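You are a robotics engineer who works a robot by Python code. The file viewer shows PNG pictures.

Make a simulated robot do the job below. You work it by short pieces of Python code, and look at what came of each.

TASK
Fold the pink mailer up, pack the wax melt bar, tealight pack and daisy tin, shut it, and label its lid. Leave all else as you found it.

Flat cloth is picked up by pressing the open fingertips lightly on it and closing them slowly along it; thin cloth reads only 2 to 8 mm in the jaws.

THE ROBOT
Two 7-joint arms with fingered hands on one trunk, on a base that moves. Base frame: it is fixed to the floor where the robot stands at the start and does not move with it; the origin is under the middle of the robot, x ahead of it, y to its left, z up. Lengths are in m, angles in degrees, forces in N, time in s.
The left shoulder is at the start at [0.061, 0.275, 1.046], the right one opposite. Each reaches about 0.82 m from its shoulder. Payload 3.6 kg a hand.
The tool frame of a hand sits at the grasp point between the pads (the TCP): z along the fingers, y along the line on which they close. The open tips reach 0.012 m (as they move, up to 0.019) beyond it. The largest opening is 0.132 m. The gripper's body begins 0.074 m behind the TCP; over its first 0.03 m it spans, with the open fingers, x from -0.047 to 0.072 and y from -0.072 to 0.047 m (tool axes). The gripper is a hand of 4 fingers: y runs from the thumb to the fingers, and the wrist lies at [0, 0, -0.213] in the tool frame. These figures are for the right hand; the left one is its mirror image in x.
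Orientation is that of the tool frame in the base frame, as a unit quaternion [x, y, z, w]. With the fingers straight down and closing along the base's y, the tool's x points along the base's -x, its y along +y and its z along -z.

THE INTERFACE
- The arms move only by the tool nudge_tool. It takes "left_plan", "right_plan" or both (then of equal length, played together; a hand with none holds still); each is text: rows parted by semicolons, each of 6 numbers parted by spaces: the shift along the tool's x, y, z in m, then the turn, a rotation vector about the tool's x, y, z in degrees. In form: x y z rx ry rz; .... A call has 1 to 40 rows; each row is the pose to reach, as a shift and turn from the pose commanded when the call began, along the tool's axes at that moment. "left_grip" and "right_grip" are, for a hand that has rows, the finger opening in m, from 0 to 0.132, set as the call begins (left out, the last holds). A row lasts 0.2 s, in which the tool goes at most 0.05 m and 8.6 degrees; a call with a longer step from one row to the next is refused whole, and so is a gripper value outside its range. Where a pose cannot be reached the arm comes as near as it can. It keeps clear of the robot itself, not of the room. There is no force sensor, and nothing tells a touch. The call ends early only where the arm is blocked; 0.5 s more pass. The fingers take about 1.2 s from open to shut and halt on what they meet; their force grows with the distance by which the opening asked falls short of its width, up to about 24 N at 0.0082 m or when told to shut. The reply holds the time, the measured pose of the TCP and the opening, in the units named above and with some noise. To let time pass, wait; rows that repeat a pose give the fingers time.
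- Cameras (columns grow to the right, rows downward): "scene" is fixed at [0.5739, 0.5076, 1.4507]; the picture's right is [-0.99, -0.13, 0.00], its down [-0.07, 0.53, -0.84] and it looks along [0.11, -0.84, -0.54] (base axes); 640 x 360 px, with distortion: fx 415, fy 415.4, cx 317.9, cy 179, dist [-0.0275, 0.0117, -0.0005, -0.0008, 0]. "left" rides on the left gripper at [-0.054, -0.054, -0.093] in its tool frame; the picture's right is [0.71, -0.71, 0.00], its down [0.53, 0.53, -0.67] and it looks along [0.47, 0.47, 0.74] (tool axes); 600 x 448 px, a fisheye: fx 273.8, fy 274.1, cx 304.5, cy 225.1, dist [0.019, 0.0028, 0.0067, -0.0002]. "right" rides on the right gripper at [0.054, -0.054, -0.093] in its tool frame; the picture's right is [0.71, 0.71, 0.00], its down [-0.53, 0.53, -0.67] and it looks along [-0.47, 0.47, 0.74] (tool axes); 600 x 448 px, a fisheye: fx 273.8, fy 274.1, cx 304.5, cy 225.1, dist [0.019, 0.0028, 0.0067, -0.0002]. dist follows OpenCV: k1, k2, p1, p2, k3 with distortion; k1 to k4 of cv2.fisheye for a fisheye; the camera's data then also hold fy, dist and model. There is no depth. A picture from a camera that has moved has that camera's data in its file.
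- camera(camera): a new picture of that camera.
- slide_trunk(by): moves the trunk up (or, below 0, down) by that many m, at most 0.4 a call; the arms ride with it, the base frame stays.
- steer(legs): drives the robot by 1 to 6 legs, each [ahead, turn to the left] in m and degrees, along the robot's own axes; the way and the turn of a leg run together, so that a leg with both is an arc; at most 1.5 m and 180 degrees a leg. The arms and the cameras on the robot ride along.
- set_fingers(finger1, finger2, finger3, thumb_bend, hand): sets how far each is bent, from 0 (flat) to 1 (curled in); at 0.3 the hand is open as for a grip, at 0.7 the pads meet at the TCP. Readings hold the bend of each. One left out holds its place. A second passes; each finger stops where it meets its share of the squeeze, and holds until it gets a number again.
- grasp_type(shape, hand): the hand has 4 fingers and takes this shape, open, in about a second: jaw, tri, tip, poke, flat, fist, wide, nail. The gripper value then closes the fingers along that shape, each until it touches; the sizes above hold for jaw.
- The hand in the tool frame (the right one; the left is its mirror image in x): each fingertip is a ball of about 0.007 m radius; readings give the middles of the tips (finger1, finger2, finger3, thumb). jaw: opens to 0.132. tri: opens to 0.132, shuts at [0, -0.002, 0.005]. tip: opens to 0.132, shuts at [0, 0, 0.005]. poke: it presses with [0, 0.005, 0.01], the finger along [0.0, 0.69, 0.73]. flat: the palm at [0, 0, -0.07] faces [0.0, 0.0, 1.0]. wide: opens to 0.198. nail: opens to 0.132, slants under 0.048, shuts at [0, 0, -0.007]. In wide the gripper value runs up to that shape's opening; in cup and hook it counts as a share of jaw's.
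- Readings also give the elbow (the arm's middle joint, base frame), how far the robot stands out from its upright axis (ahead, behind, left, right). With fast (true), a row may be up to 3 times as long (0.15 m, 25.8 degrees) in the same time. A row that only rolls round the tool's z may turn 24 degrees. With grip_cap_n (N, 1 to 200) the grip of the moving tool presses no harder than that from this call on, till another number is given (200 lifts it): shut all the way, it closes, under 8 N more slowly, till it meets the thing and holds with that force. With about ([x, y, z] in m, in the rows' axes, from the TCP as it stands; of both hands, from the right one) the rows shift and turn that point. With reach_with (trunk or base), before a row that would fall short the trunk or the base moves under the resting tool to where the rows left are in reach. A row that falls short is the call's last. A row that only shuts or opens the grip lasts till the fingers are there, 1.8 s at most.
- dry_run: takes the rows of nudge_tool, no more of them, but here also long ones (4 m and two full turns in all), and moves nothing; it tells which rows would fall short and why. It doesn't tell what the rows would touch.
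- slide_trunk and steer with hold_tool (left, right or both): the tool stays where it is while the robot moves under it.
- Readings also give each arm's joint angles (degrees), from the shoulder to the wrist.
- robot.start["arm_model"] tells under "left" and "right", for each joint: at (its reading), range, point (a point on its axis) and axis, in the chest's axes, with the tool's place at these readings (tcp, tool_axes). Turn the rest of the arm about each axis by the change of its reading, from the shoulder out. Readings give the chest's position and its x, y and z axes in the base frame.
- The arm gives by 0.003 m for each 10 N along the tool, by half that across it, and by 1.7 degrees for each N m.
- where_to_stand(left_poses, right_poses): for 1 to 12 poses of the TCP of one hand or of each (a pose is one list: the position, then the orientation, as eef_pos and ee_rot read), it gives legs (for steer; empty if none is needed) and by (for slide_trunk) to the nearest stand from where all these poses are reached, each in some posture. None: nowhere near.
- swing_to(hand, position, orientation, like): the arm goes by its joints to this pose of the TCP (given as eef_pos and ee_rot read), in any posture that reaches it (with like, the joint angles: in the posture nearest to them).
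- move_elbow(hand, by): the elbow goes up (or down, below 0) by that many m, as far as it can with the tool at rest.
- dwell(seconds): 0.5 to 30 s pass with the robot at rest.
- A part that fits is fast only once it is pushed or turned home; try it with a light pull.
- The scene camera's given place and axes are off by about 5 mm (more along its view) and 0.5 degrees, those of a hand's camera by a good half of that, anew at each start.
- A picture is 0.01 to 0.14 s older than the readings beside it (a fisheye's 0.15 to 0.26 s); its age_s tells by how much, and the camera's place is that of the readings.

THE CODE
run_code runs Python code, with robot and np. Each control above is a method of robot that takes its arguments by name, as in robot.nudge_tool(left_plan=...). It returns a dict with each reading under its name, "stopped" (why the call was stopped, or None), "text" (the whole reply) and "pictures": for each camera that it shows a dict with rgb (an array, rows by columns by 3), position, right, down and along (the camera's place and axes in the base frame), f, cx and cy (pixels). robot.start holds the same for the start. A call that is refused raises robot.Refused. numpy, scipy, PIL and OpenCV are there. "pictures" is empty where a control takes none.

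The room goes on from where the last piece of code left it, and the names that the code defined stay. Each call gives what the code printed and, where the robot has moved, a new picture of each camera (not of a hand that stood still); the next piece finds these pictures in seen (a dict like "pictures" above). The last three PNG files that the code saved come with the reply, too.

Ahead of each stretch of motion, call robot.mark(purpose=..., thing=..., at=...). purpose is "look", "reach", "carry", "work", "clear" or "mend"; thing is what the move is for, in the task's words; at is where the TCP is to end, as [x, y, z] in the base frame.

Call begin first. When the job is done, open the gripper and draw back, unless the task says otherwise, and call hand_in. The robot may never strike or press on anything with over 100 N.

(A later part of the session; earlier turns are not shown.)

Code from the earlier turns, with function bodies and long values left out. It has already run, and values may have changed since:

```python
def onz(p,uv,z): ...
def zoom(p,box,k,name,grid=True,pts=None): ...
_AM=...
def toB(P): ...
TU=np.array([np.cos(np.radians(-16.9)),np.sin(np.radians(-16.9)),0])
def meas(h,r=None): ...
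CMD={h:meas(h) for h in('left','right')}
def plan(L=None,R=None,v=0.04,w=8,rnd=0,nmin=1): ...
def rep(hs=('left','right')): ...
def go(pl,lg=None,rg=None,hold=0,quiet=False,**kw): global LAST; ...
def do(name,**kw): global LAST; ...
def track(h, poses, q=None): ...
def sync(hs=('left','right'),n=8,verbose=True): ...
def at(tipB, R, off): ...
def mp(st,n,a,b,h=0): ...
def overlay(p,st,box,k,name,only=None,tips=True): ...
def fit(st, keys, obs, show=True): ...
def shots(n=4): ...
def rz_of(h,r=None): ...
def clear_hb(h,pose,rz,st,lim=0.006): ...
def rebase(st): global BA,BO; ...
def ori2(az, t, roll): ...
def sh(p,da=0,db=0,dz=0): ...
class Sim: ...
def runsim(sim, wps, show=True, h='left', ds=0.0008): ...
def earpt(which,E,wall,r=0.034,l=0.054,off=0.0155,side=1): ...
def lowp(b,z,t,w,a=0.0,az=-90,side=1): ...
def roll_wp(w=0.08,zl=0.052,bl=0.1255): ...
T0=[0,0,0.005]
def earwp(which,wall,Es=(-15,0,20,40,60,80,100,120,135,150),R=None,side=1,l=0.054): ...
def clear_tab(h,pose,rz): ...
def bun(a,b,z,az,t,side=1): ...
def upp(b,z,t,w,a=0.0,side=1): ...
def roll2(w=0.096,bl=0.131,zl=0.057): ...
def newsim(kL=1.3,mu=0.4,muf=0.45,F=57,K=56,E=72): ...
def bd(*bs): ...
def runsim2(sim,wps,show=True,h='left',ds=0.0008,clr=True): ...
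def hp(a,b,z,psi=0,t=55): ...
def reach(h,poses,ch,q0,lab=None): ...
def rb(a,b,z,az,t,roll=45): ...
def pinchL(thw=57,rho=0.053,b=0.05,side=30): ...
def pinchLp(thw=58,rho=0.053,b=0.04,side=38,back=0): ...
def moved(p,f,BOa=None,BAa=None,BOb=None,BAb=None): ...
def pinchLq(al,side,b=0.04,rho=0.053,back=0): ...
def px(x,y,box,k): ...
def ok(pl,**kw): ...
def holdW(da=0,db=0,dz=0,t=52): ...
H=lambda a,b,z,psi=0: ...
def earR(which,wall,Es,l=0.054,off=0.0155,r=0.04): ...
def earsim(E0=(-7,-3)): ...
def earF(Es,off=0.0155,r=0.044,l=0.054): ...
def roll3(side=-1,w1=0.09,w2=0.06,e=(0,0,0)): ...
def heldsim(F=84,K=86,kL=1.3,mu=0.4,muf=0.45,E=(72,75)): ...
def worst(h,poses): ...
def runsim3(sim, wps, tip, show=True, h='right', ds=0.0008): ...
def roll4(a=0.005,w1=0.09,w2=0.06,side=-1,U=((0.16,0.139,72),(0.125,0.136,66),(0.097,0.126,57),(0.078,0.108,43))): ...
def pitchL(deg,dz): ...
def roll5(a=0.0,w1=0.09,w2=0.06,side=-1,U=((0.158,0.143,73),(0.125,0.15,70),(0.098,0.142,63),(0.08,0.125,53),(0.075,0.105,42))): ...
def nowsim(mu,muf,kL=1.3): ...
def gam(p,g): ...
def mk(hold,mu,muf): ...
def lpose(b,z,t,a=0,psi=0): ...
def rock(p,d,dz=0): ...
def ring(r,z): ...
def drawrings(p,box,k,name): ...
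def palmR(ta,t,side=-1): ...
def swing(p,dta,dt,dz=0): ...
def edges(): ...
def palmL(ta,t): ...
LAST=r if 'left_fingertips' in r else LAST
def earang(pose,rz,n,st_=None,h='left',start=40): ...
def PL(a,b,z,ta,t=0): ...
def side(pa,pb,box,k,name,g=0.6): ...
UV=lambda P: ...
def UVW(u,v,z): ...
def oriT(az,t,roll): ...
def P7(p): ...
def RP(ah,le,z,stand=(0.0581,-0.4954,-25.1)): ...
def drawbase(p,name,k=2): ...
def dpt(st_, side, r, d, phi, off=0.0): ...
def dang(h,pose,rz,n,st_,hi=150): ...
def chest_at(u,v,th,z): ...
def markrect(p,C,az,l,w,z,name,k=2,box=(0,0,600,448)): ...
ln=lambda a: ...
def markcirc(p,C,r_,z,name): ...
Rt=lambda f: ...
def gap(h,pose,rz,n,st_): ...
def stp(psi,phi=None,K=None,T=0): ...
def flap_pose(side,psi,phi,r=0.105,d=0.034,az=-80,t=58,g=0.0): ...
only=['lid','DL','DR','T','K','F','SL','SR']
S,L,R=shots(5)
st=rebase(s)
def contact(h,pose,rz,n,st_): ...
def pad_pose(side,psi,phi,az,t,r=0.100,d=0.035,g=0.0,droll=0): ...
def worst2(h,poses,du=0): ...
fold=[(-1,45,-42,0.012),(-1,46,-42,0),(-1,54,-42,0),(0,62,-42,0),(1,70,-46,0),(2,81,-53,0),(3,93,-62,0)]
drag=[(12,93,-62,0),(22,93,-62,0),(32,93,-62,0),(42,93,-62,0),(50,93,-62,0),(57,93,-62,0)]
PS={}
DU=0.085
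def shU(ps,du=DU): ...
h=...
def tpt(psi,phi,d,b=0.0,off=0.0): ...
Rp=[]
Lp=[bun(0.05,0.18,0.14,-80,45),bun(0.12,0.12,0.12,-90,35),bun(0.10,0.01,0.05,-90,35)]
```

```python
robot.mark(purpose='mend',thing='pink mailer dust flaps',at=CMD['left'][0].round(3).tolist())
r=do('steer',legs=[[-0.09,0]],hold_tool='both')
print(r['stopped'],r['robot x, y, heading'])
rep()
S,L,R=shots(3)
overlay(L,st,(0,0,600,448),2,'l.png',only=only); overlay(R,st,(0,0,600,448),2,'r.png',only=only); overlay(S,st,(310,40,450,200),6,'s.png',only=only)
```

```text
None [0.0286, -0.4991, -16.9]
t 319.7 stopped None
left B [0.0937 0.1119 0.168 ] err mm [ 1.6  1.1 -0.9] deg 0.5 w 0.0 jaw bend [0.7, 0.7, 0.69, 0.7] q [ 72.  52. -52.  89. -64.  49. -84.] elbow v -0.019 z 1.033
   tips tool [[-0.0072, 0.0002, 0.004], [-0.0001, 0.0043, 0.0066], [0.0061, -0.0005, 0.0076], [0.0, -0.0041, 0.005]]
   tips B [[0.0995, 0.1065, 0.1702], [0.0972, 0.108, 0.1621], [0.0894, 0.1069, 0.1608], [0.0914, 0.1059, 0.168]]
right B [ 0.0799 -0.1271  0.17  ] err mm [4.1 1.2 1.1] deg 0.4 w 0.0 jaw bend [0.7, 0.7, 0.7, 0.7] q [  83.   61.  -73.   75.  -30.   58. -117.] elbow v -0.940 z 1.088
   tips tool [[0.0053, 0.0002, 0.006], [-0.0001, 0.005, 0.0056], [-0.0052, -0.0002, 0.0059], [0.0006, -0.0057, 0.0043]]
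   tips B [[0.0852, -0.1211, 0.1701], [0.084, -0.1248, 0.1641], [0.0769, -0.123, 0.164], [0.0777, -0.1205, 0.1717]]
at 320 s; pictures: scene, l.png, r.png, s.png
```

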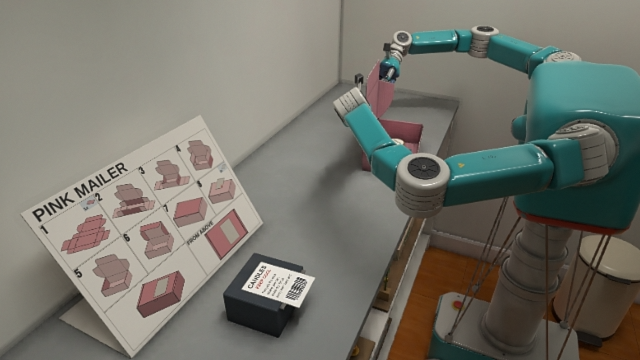

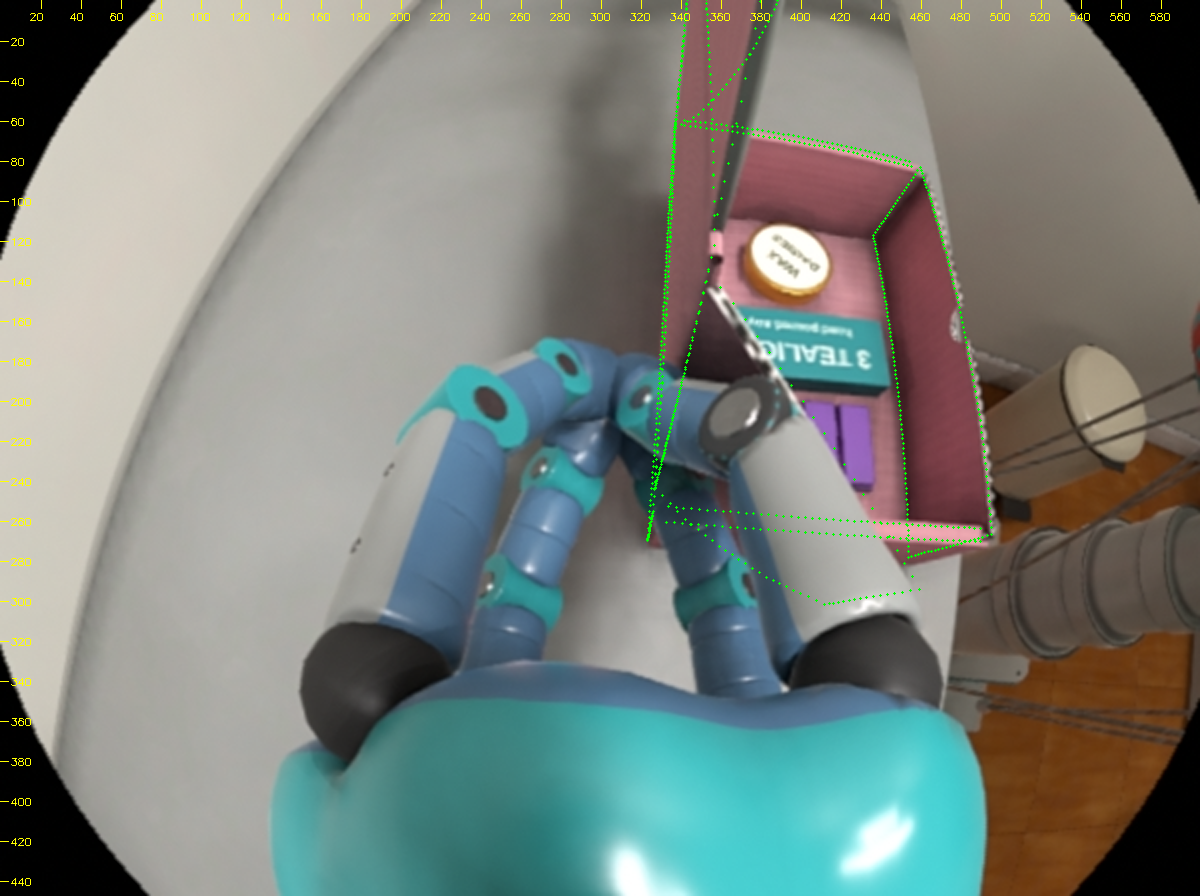

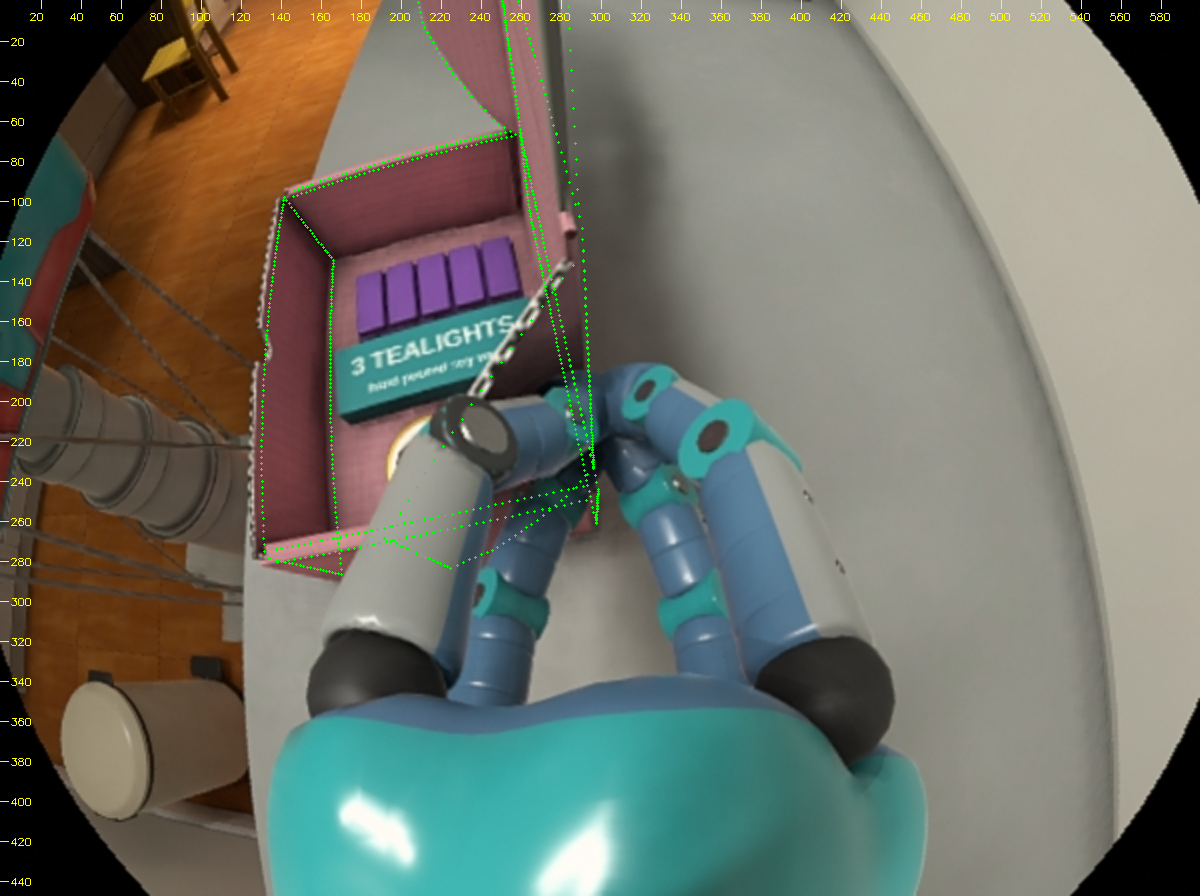

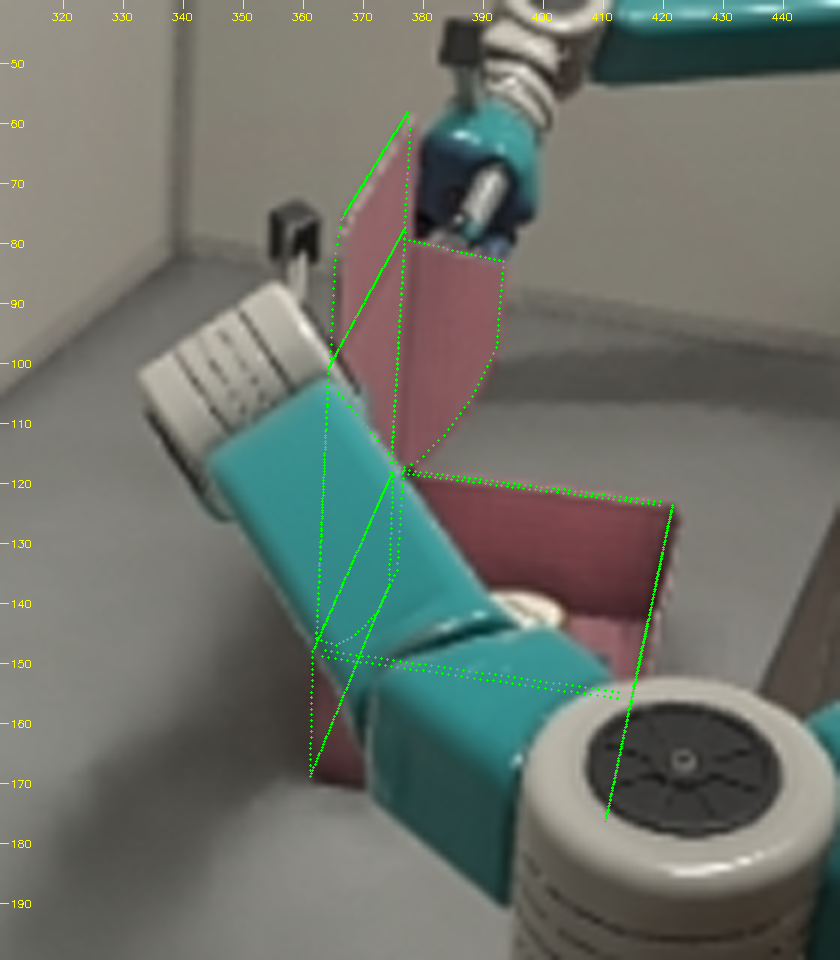

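```python
for h in CMD: CMD[h]=meas(h)
sync()
st['a']=-0.003; st=rebase(st); st['DL']=43; st['DR']=45
W={}
for sd,h in((1,'left'),(-1,'right')):
    W[h]=[bun(0.095,0.160,0.174,-72,62,sd),bun(0.07,0.182,0.178,-56,63,sd),bun(0.039,0.184,0.178,-42,64,sd)]
pl=plan(L=W['left'],R=W['right'],v=0.035,w=7,rnd=1)
for h in pl:
    for p in pl[h]: print(h,toB(p[0]).round(3),clear_hb(h,p,rz_of(h),st,0.012))
    track(h,pl[h])
print(ok(pl))
```

```text
left sync mm [-0.4  0.4  0.8] deg [-0.    0.05  0.2 ] rms 0.00024 tip corr 0.0008
right sync mm [-1.6 -0.2 -0.6] deg [-0.18 -0.1   0.11] rms 0.00025 tip corr 0.0006
left [0.095 0.137 0.172] []
left [0.092 0.158 0.175] []
left [0.085 0.171 0.178] []
left [0.074 0.179 0.179] []
left [0.063 0.184 0.18 ] []
left [0.05  0.186 0.18 ] []
left [0.036 0.187 0.18 ] []
left end q [  63.   70.  -50.  135. -140.   53.   14.] max err 0.0 0.0 elbow v min 0.009 end 0.057
right [ 0.087 -0.15   0.174] []
right [ 0.087 -0.166  0.177] []
right [ 0.08  -0.175  0.178] []
right [ 0.071 -0.182  0.18 ] []
right [ 0.06  -0.185  0.18 ] []
right [ 0.048 -0.186  0.18 ] []
right [ 0.036 -0.187  0.18 ] []
right end q [ 90.  87. -90. 115. -57.  12. -70.] max err 0.0 0.0 elbow v min -1.016 end -1.016
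True
at 320 s; pictures: scene
```

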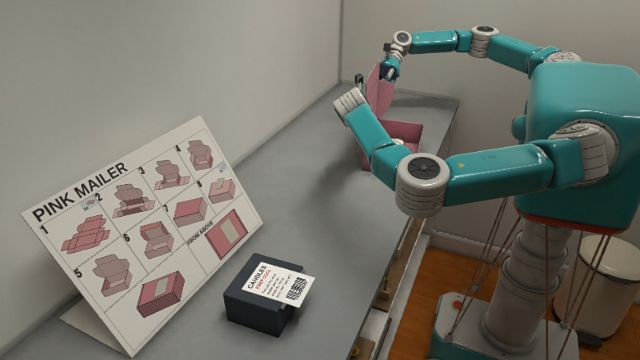

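```python
assert ok(pl)
robot.mark(purpose='reach',thing='pink mailer dust flaps',at=pl['left'][-1][0].round(3).tolist())
go(pl)
S,L,R=shots(5)
overlay(L,st,(100,0,500,300),3,'l.png',only=only); overlay(R,st,(100,0,500,300),3,'r.png',only=only); overlay(S,st,(330,40,450,200),6,'s.png',only=only)
```

```text
t 321.6 stopped None
left B [0.0358 0.1883 0.1808] err mm [0.2 1.3 0.6] deg 0.5 w 0.0 jaw bend [0.7, 0.7, 0.69, 0.7] q [  65.   71.  -52.  136. -140.   52.   16.] elbow v 0.059 z 1.052
   tips tool [[-0.0072, 0.0002, 0.004], [-0.0001, 0.0043, 0.0066], [0.0061, -0.0005, 0.0076], [0.0, -0.0041, 0.005]]
   tips B [[0.0436, 0.1884, 0.1835], [0.0414, 0.1875, 0.1752], [0.0365, 0.1814, 0.174], [0.0382, 0.1823, 0.1813]]
right B [ 0.0363 -0.1855  0.1789] err mm [ 0.6  1.5 -1.3] deg 0.4 w 0.0 jaw bend [0.7, 0.7, 0.7, 0.7] q [ 94.  87. -95. 115. -51.  10. -76.] elbow v -1.016 z 1.150
   tips tool [[0.0053, 0.0002, 0.006], [-0.0001, 0.005, 0.0056], [-0.0052, -0.0002, 0.0059], [0.0006, -0.0057, 0.0043]]
   tips B [[0.0441, -0.1838, 0.1795], [0.0412, -0.1858, 0.1732], [0.0365, -0.1801, 0.1732], [0.0382, -0.179, 0.1811]]
at 322 s; pictures: scene, right, left, l.png, r.png, s.png
```

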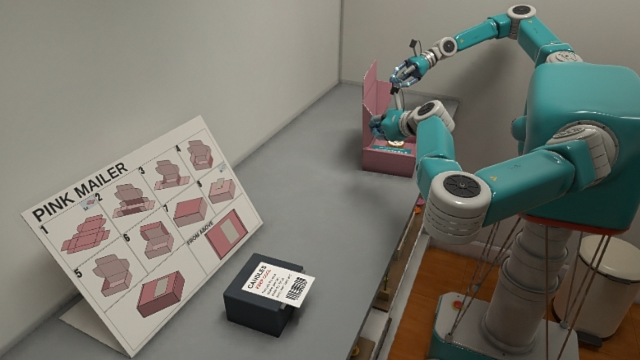

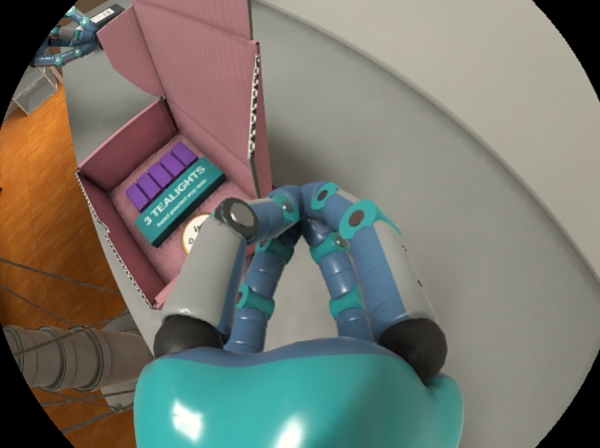

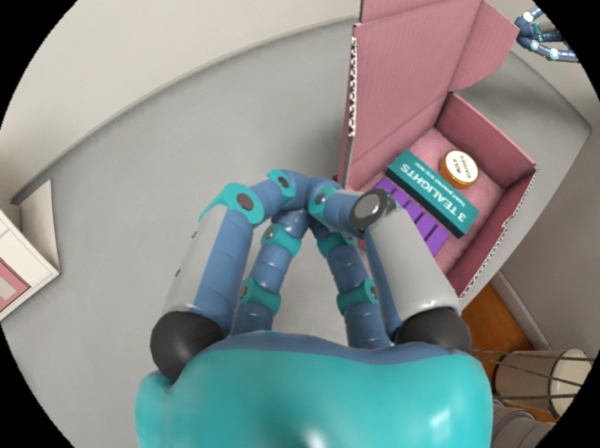

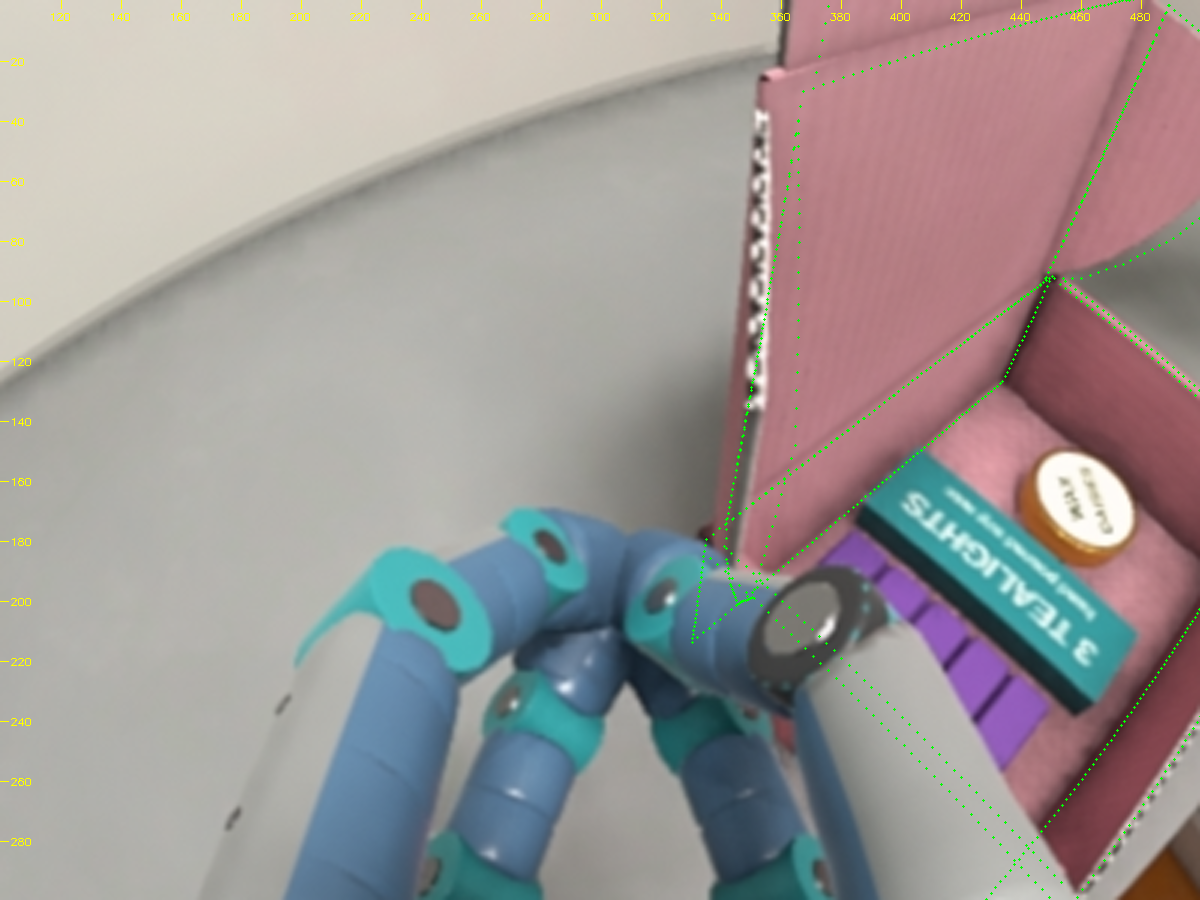

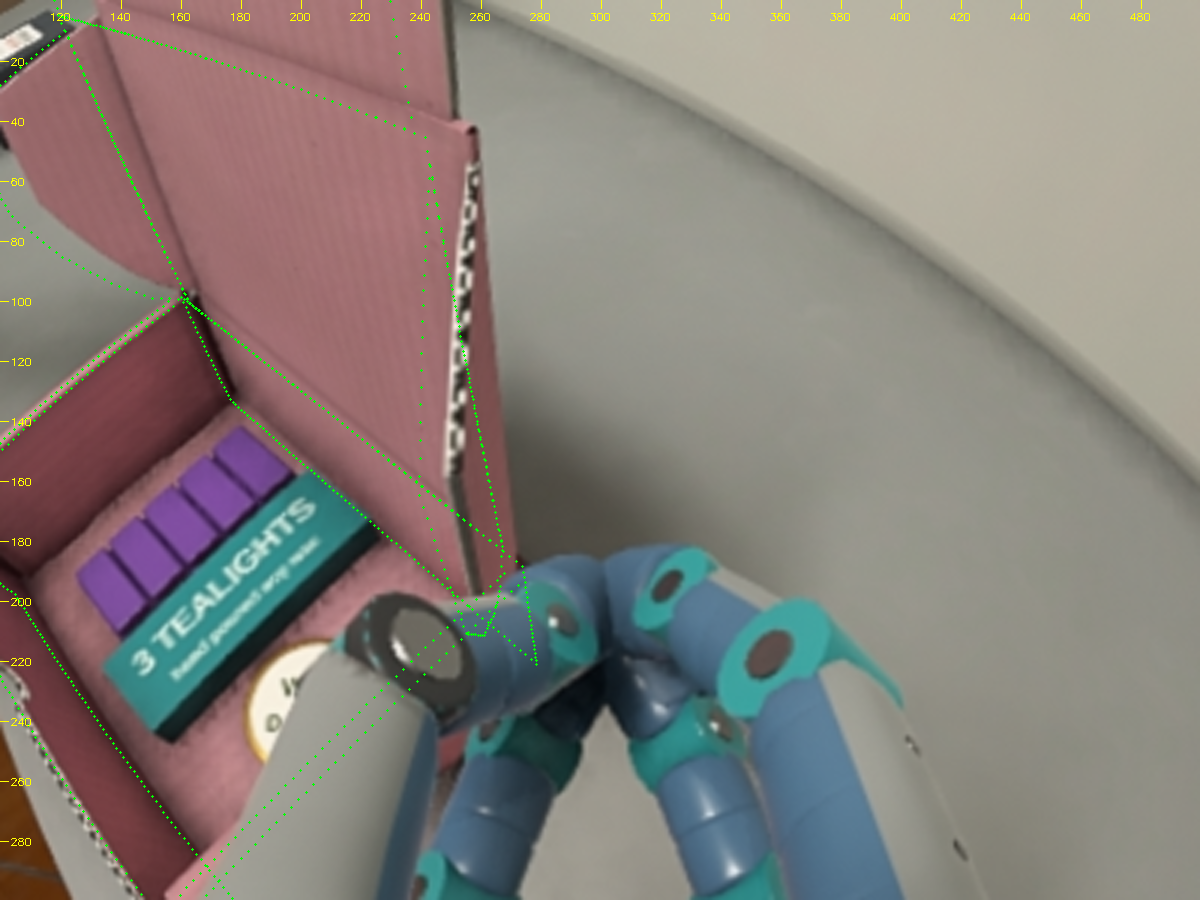

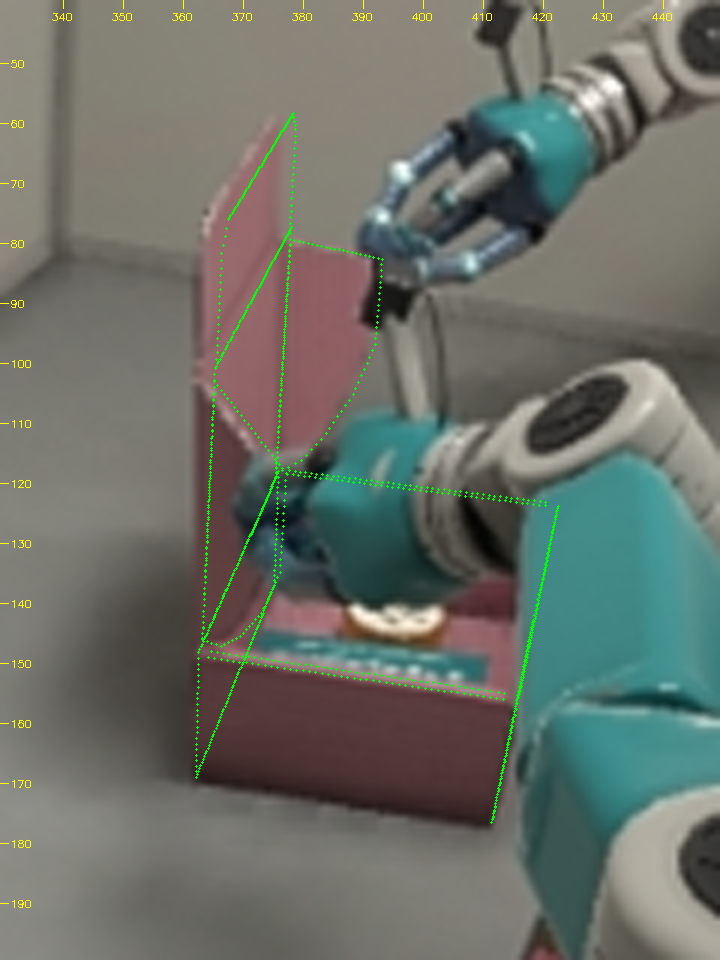

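```python
obs=[(L,'lid',0.2895,0.104,(355,24)),(L,'lid',0.283,0.104,(353.5,37)),(L,'DL',0.2613,0.167,(352,136)),(L,'lid',0.1453,-0.106,(450,91)),(L,'F',-0.1453,0.1128,(459,298)),
(R,'lid',0.2895,-0.104,(257,42)),(R,'lid',0.283,-0.104,(257.5,55)),(R,'DR',0.2613,-0.167,(251.5,158)),(R,'lid',0.1453,0.106,(163,99)),
(S,'base',0.0742,0.1155,(362,169.5)),(S,'base',-0.0742,0.1155,(412,177)),(S,'lid',0.2895,-0.104,(376,78))]
s=fit(st,['a','b','yaw','lid','DL','DR','K'],obs)
overlay(L,s,(300,0,600,320),3,'l.png',only=only); overlay(R,s,(30,0,330,320),3,'r.png',only=only); overlay(S,s,(330,40,450,200),6,'s.png',only=only)
```

```text
{'a': -0.0017, 'b': -0.0019, 'yaw': -0.3, 'lid': 2.0, 'DL': 41.7, 'DR': 45.3, 'K': 84.4} res [2.2 4.5 2.9 2.5 2.8 2.  4.3 1.5 1.8 0.6 0.2 0.9]
at 322 s; pictures: l.png, r.png, s.png
```

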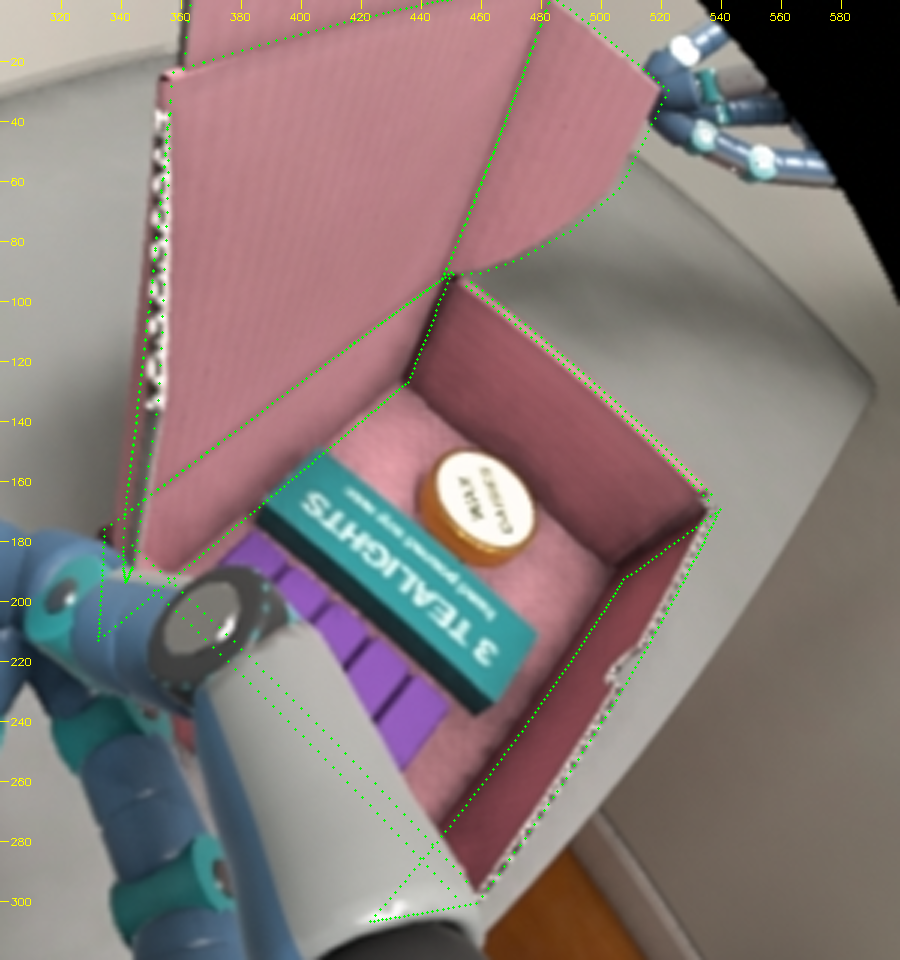

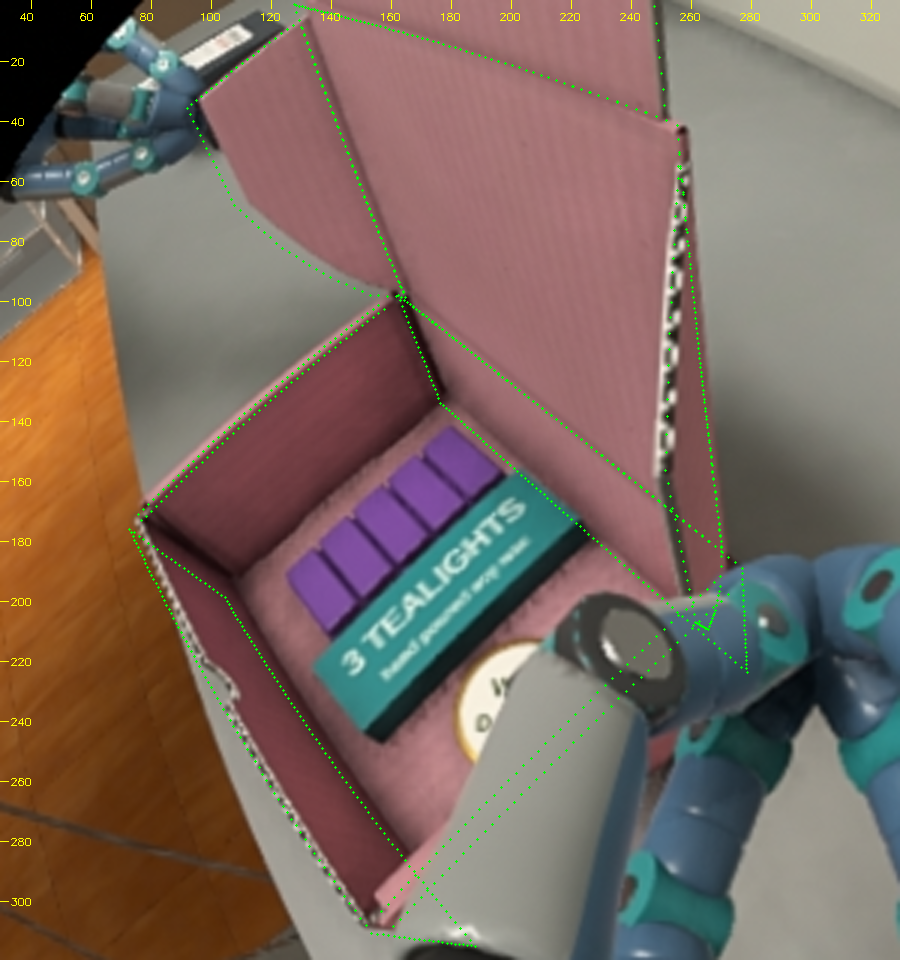

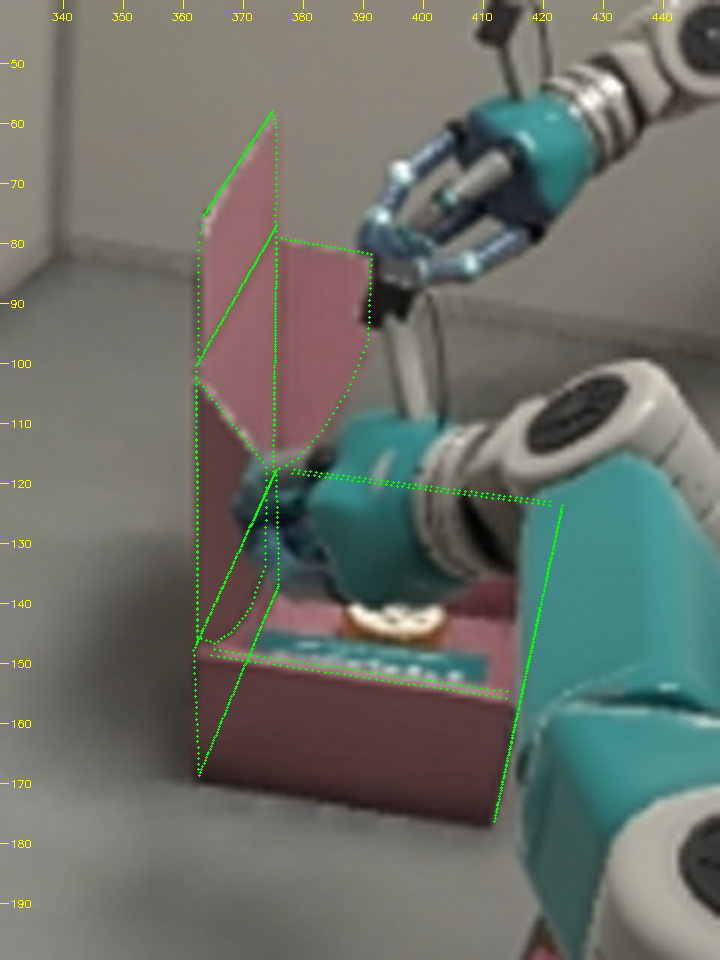

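```python
st=rebase(s)
fold=[(-3.6,42,-42,0.003),(-3.6,52,-42,0),(-3.6,60,-42,0),(-3.6,68,-45,0)]
W={}
for sd,h in((1,'left'),(-1,'right')):
    W[h]=[]
    for psi,phi,az,g in fold:
        po,b,x,s_=pad_pose(sd,psi,phi,az,64,r=0.099,d=0.038,g=g); W[h].append(po)
        print(h,psi,phi,toB(po[0]).round(3),x[1],np.round(x[2],3),x[3].round(2),[c for c in clear_hb(h,po,rz_of(h),s_,0.008) if c[0]!='D'])
pl=plan(L=W['left'],R=W['right'],v=0.009,w=6)
assert ok(pl)
robot.mark(purpose='work',thing='pink mailer dust flaps',at=pl['left'][-1][0].round(3).tolist())
go(pl)
S,L,R=shots(5); s=stp(-3.6,68)
overlay(L,s,(300,0,600,320),3,'l.png',only=only); overlay(R,s,(30,0,330,320),3,'r.png',only=only); overlay(S,s,(330,40,450,200),6,'s.png',only=only)
```

```text
left -3.6 42 [0.046 0.17  0.176] f3d [0.094 0.071] [-0.1  -1.    0.01] []
left -3.6 52 [0.046 0.159 0.176] thd [0.112 0.069] [ 0.1  -1.   -0.01] []
left -3.6 60 [0.046 0.152 0.176] thm [0.115 0.067] [-0.05 -1.    0.  ] []
left -3.6 68 [0.046 0.142 0.176] thm [0.115 0.062] [-0.37 -0.93  0.02] []
right -3.6 42 [ 0.046 -0.171  0.176] thd [0.106 0.073] [ 0.18  0.98 -0.01] []
right -3.6 52 [ 0.046 -0.16   0.176] thd [0.113 0.07 ] [ 0.17  0.99 -0.01] []
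right -3.6 60 [ 0.046 -0.154  0.176] thm [0.117 0.068] [ 0.   1.  -0.1] []
right -3.6 68 [ 0.046 -0.145  0.176] thm [0.117 0.063] [-0.35  0.93 -0.06] []
t 323.9 stopped None
left B [0.0474 0.1417 0.1745] err mm [ 1.1 -0.7 -1.6] deg 0.4 w 0.0 jaw bend [0.7, 0.7, 0.69, 0.7] q [  68.   61.  -55.  129. -141.   53.   13.] elbow v 0.021 z 1.035
   tips tool [[-0.0072, 0.0002, 0.004], [0.0006, 0.0053, 0.0068], [0.0069, 0.0004, 0.0072], [0.0001, -0.0036, 0.0061]]
   tips B [[0.0552, 0.1414, 0.1772], [0.0528, 0.141, 0.1678], [0.0472, 0.1355, 0.1667], [0.0503, 0.1352, 0.1741]]
right B [ 0.0467 -0.1455  0.1761] err mm [ 0.4 -0.8 -0. ] deg 0.4 w 0.0 jaw bend [0.7, 0.7, 0.7, 0.7] q [  99.   81. -100.  114.  -55.    7.  -70.] elbow v -0.998 z 1.161
   tips tool [[0.0053, 0.0002, 0.006], [-0.0001, 0.005, 0.0056], [-0.0052, -0.0002, 0.0059], [0.0006, -0.0057, 0.0043]]
   tips B [[0.0544, -0.1433, 0.1767], [0.0516, -0.1455, 0.1704], [0.0467, -0.1401, 0.1704], [0.0483, -0.1388, 0.1783]]
at 324 s; pictures: scene, right, left, l.png, r.png, s.png
```

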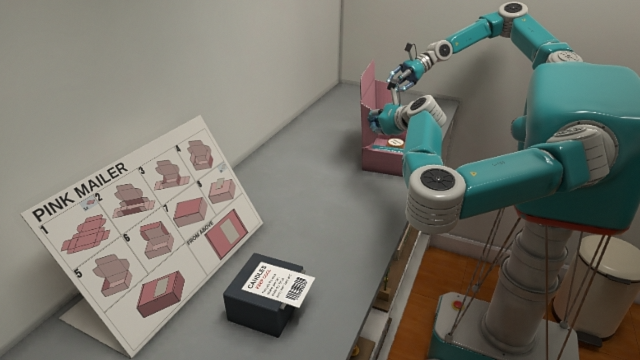

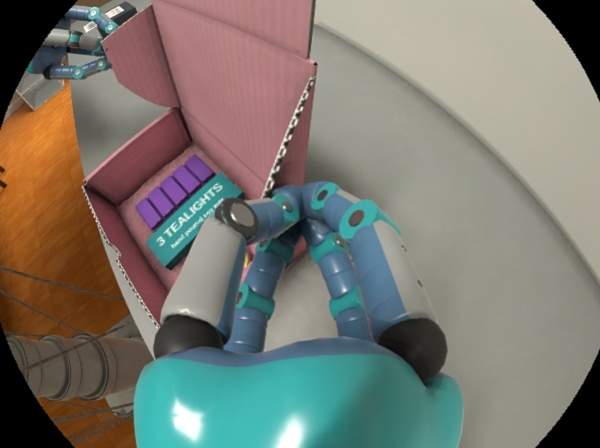

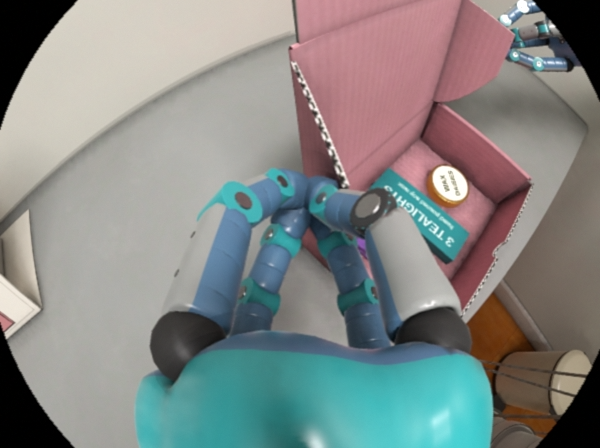

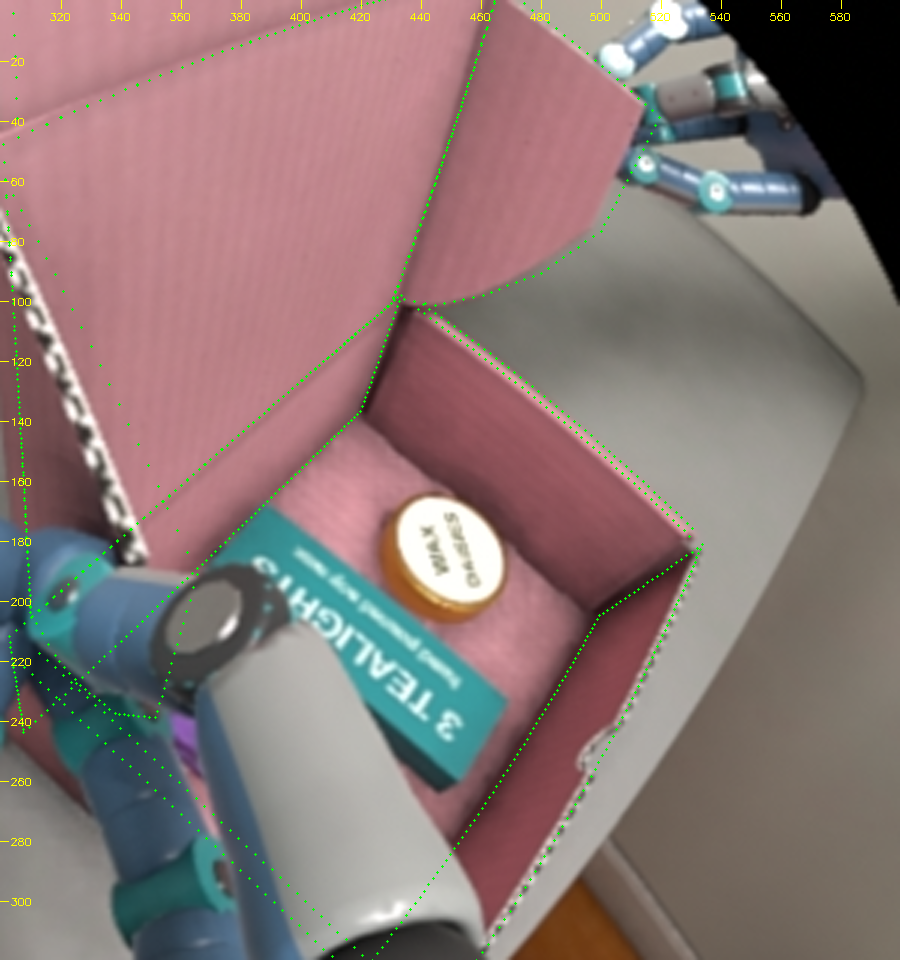

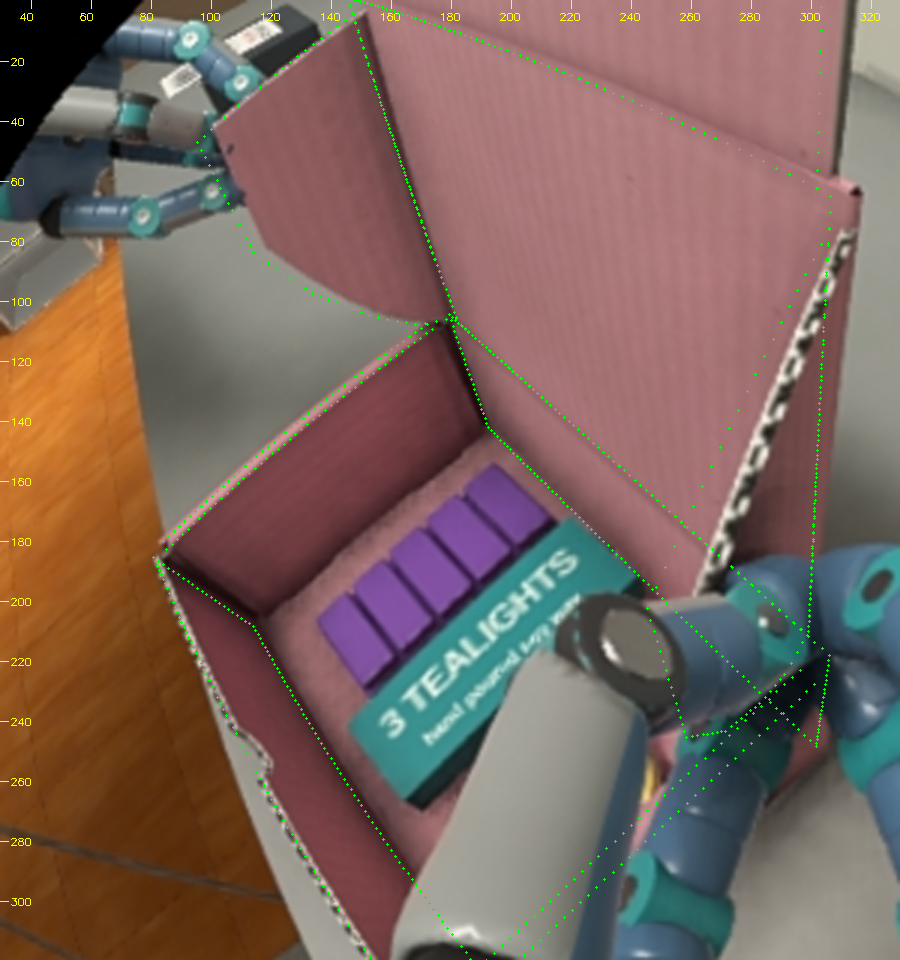

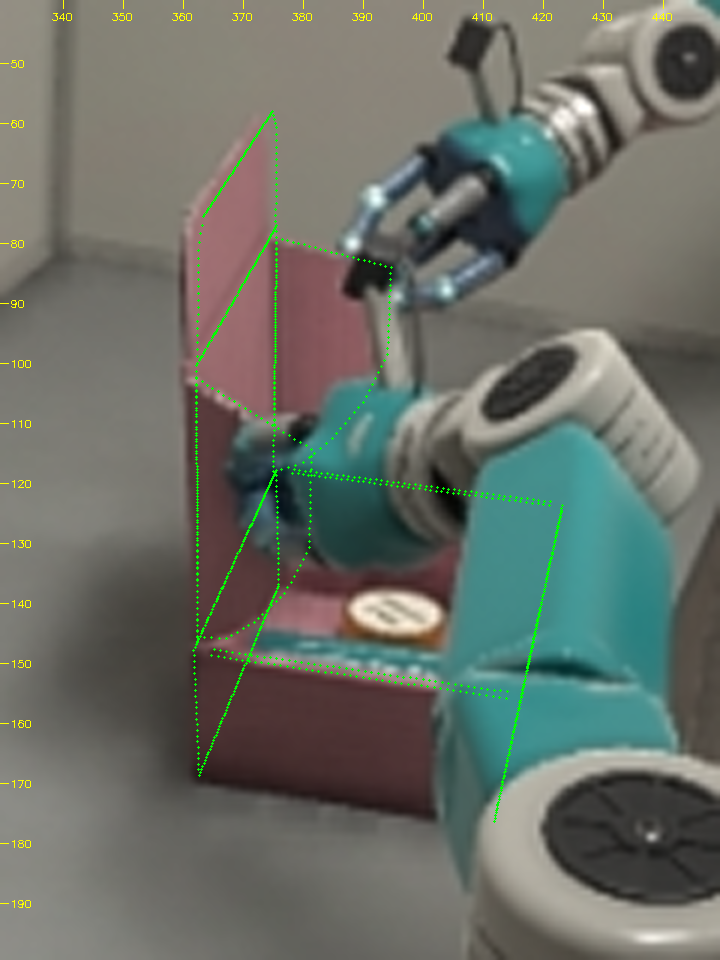

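```python
fold=[(-4.5,80,-53,0.099,0.039),(-4,93,-62,0.099,0.039),(5,94,-62,0.098,0.039),(14,94,-62,0.097,0.039)]
W={}
for sd,h in((1,'left'),(-1,'right')):
    W[h]=[]
    for psi,phi,az,r_,d_ in fold:
        po,b,x,s_=pad_pose(sd,psi,phi,az,64,r=r_,d=d_); W[h].append(po)
        print(h,psi,phi,toB(po[0]).round(3),x[1],np.round(x[2],3),x[3].round(2),[c for c in clear_hb(h,po,rz_of(h),s_,0.008) if c[0]!='D'])
pl=plan(L=W['left'],R=W['right'],v=0.010,w=6)
assert ok(pl)
robot.mark(purpose='work',thing='pink mailer dust flaps and lid',at=pl['left'][-1][0].round(3).tolist())
go(pl)
S,L,R=shots(5); s=stp(14,94)
overlay(L,s,(200,0,550,320),3,'l.png',only=only); overlay(R,s,(50,0,400,320),3,'r.png',only=only); overlay(S,s,(330,40,450,200),6,'s.png',only=only)
```

```text
left -4.5 80 [0.047 0.128 0.177] f3d [0.093 0.045] [-0.17 -0.98  0.01] []
left -4 93 [0.047 0.119 0.176] thd [0.101 0.04 ] [ 0.05 -1.   -0.  ] []
left 5 94 [0.032 0.118 0.169] thd [0.1   0.039] [ 0.07 -1.    0.01] []
left 14 94 [0.018 0.119 0.16 ] thd [0.099 0.039] [ 0.07 -1.    0.02] []
right -4.5 80 [ 0.047 -0.13   0.177] thm [0.117 0.059] [-0.17  0.98  0.01] []
right -4 93 [ 0.047 -0.119  0.176] thd [0.103 0.042] [ 0.05  1.   -0.  ] []
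right 5 94 [ 0.032 -0.118  0.169] thd [0.102 0.041] [0.07 1.   0.01] []
right 14 94 [ 0.018 -0.118  0.16 ] thd [0.102 0.04 ] [0.07 1.   0.02] []
t 325.8 stopped None
left B [0.0176 0.1189 0.1597] err mm [-0.1  0.4  0.1] deg 0.2 w 0.0 jaw bend [0.7, 0.71, 0.69, 0.7] q [  70.   64.  -60.  126. -128.   35.   -6.] elbow v 0.033 z 1.048
   tips tool [[-0.0054, -0.0008, 0.0048], [0.0001, 0.0035, 0.0056], [0.0058, -0.0007, 0.0076], [-0.0001, -0.0044, 0.0045]]
   tips B [[0.0234, 0.1149, 0.1615], [0.0216, 0.1166, 0.155], [0.016, 0.1121, 0.1531], [0.0175, 0.1127, 0.1606]]
right B [ 0.0165 -0.1174  0.1594] err mm [-1.3  0.9 -0.2] deg 0.3 w 0.0 jaw bend [0.7, 0.7, 0.7, 0.7] q [ 75.  78. -72. 109. -40.  27. -98.] elbow v -1.005 z 1.097
   tips tool [[0.0053, 0.0002, 0.006], [-0.0001, 0.005, 0.0056], [-0.0052, -0.0002, 0.0059], [0.0006, -0.0057, 0.0043]]
   tips B [[0.0232, -0.113, 0.16], [0.0211, -0.1159, 0.1537], [0.0148, -0.1123, 0.1537], [0.016, -0.1106, 0.1615]]
at 326 s; pictures: scene, right, left, l.png, r.png, s.png
```

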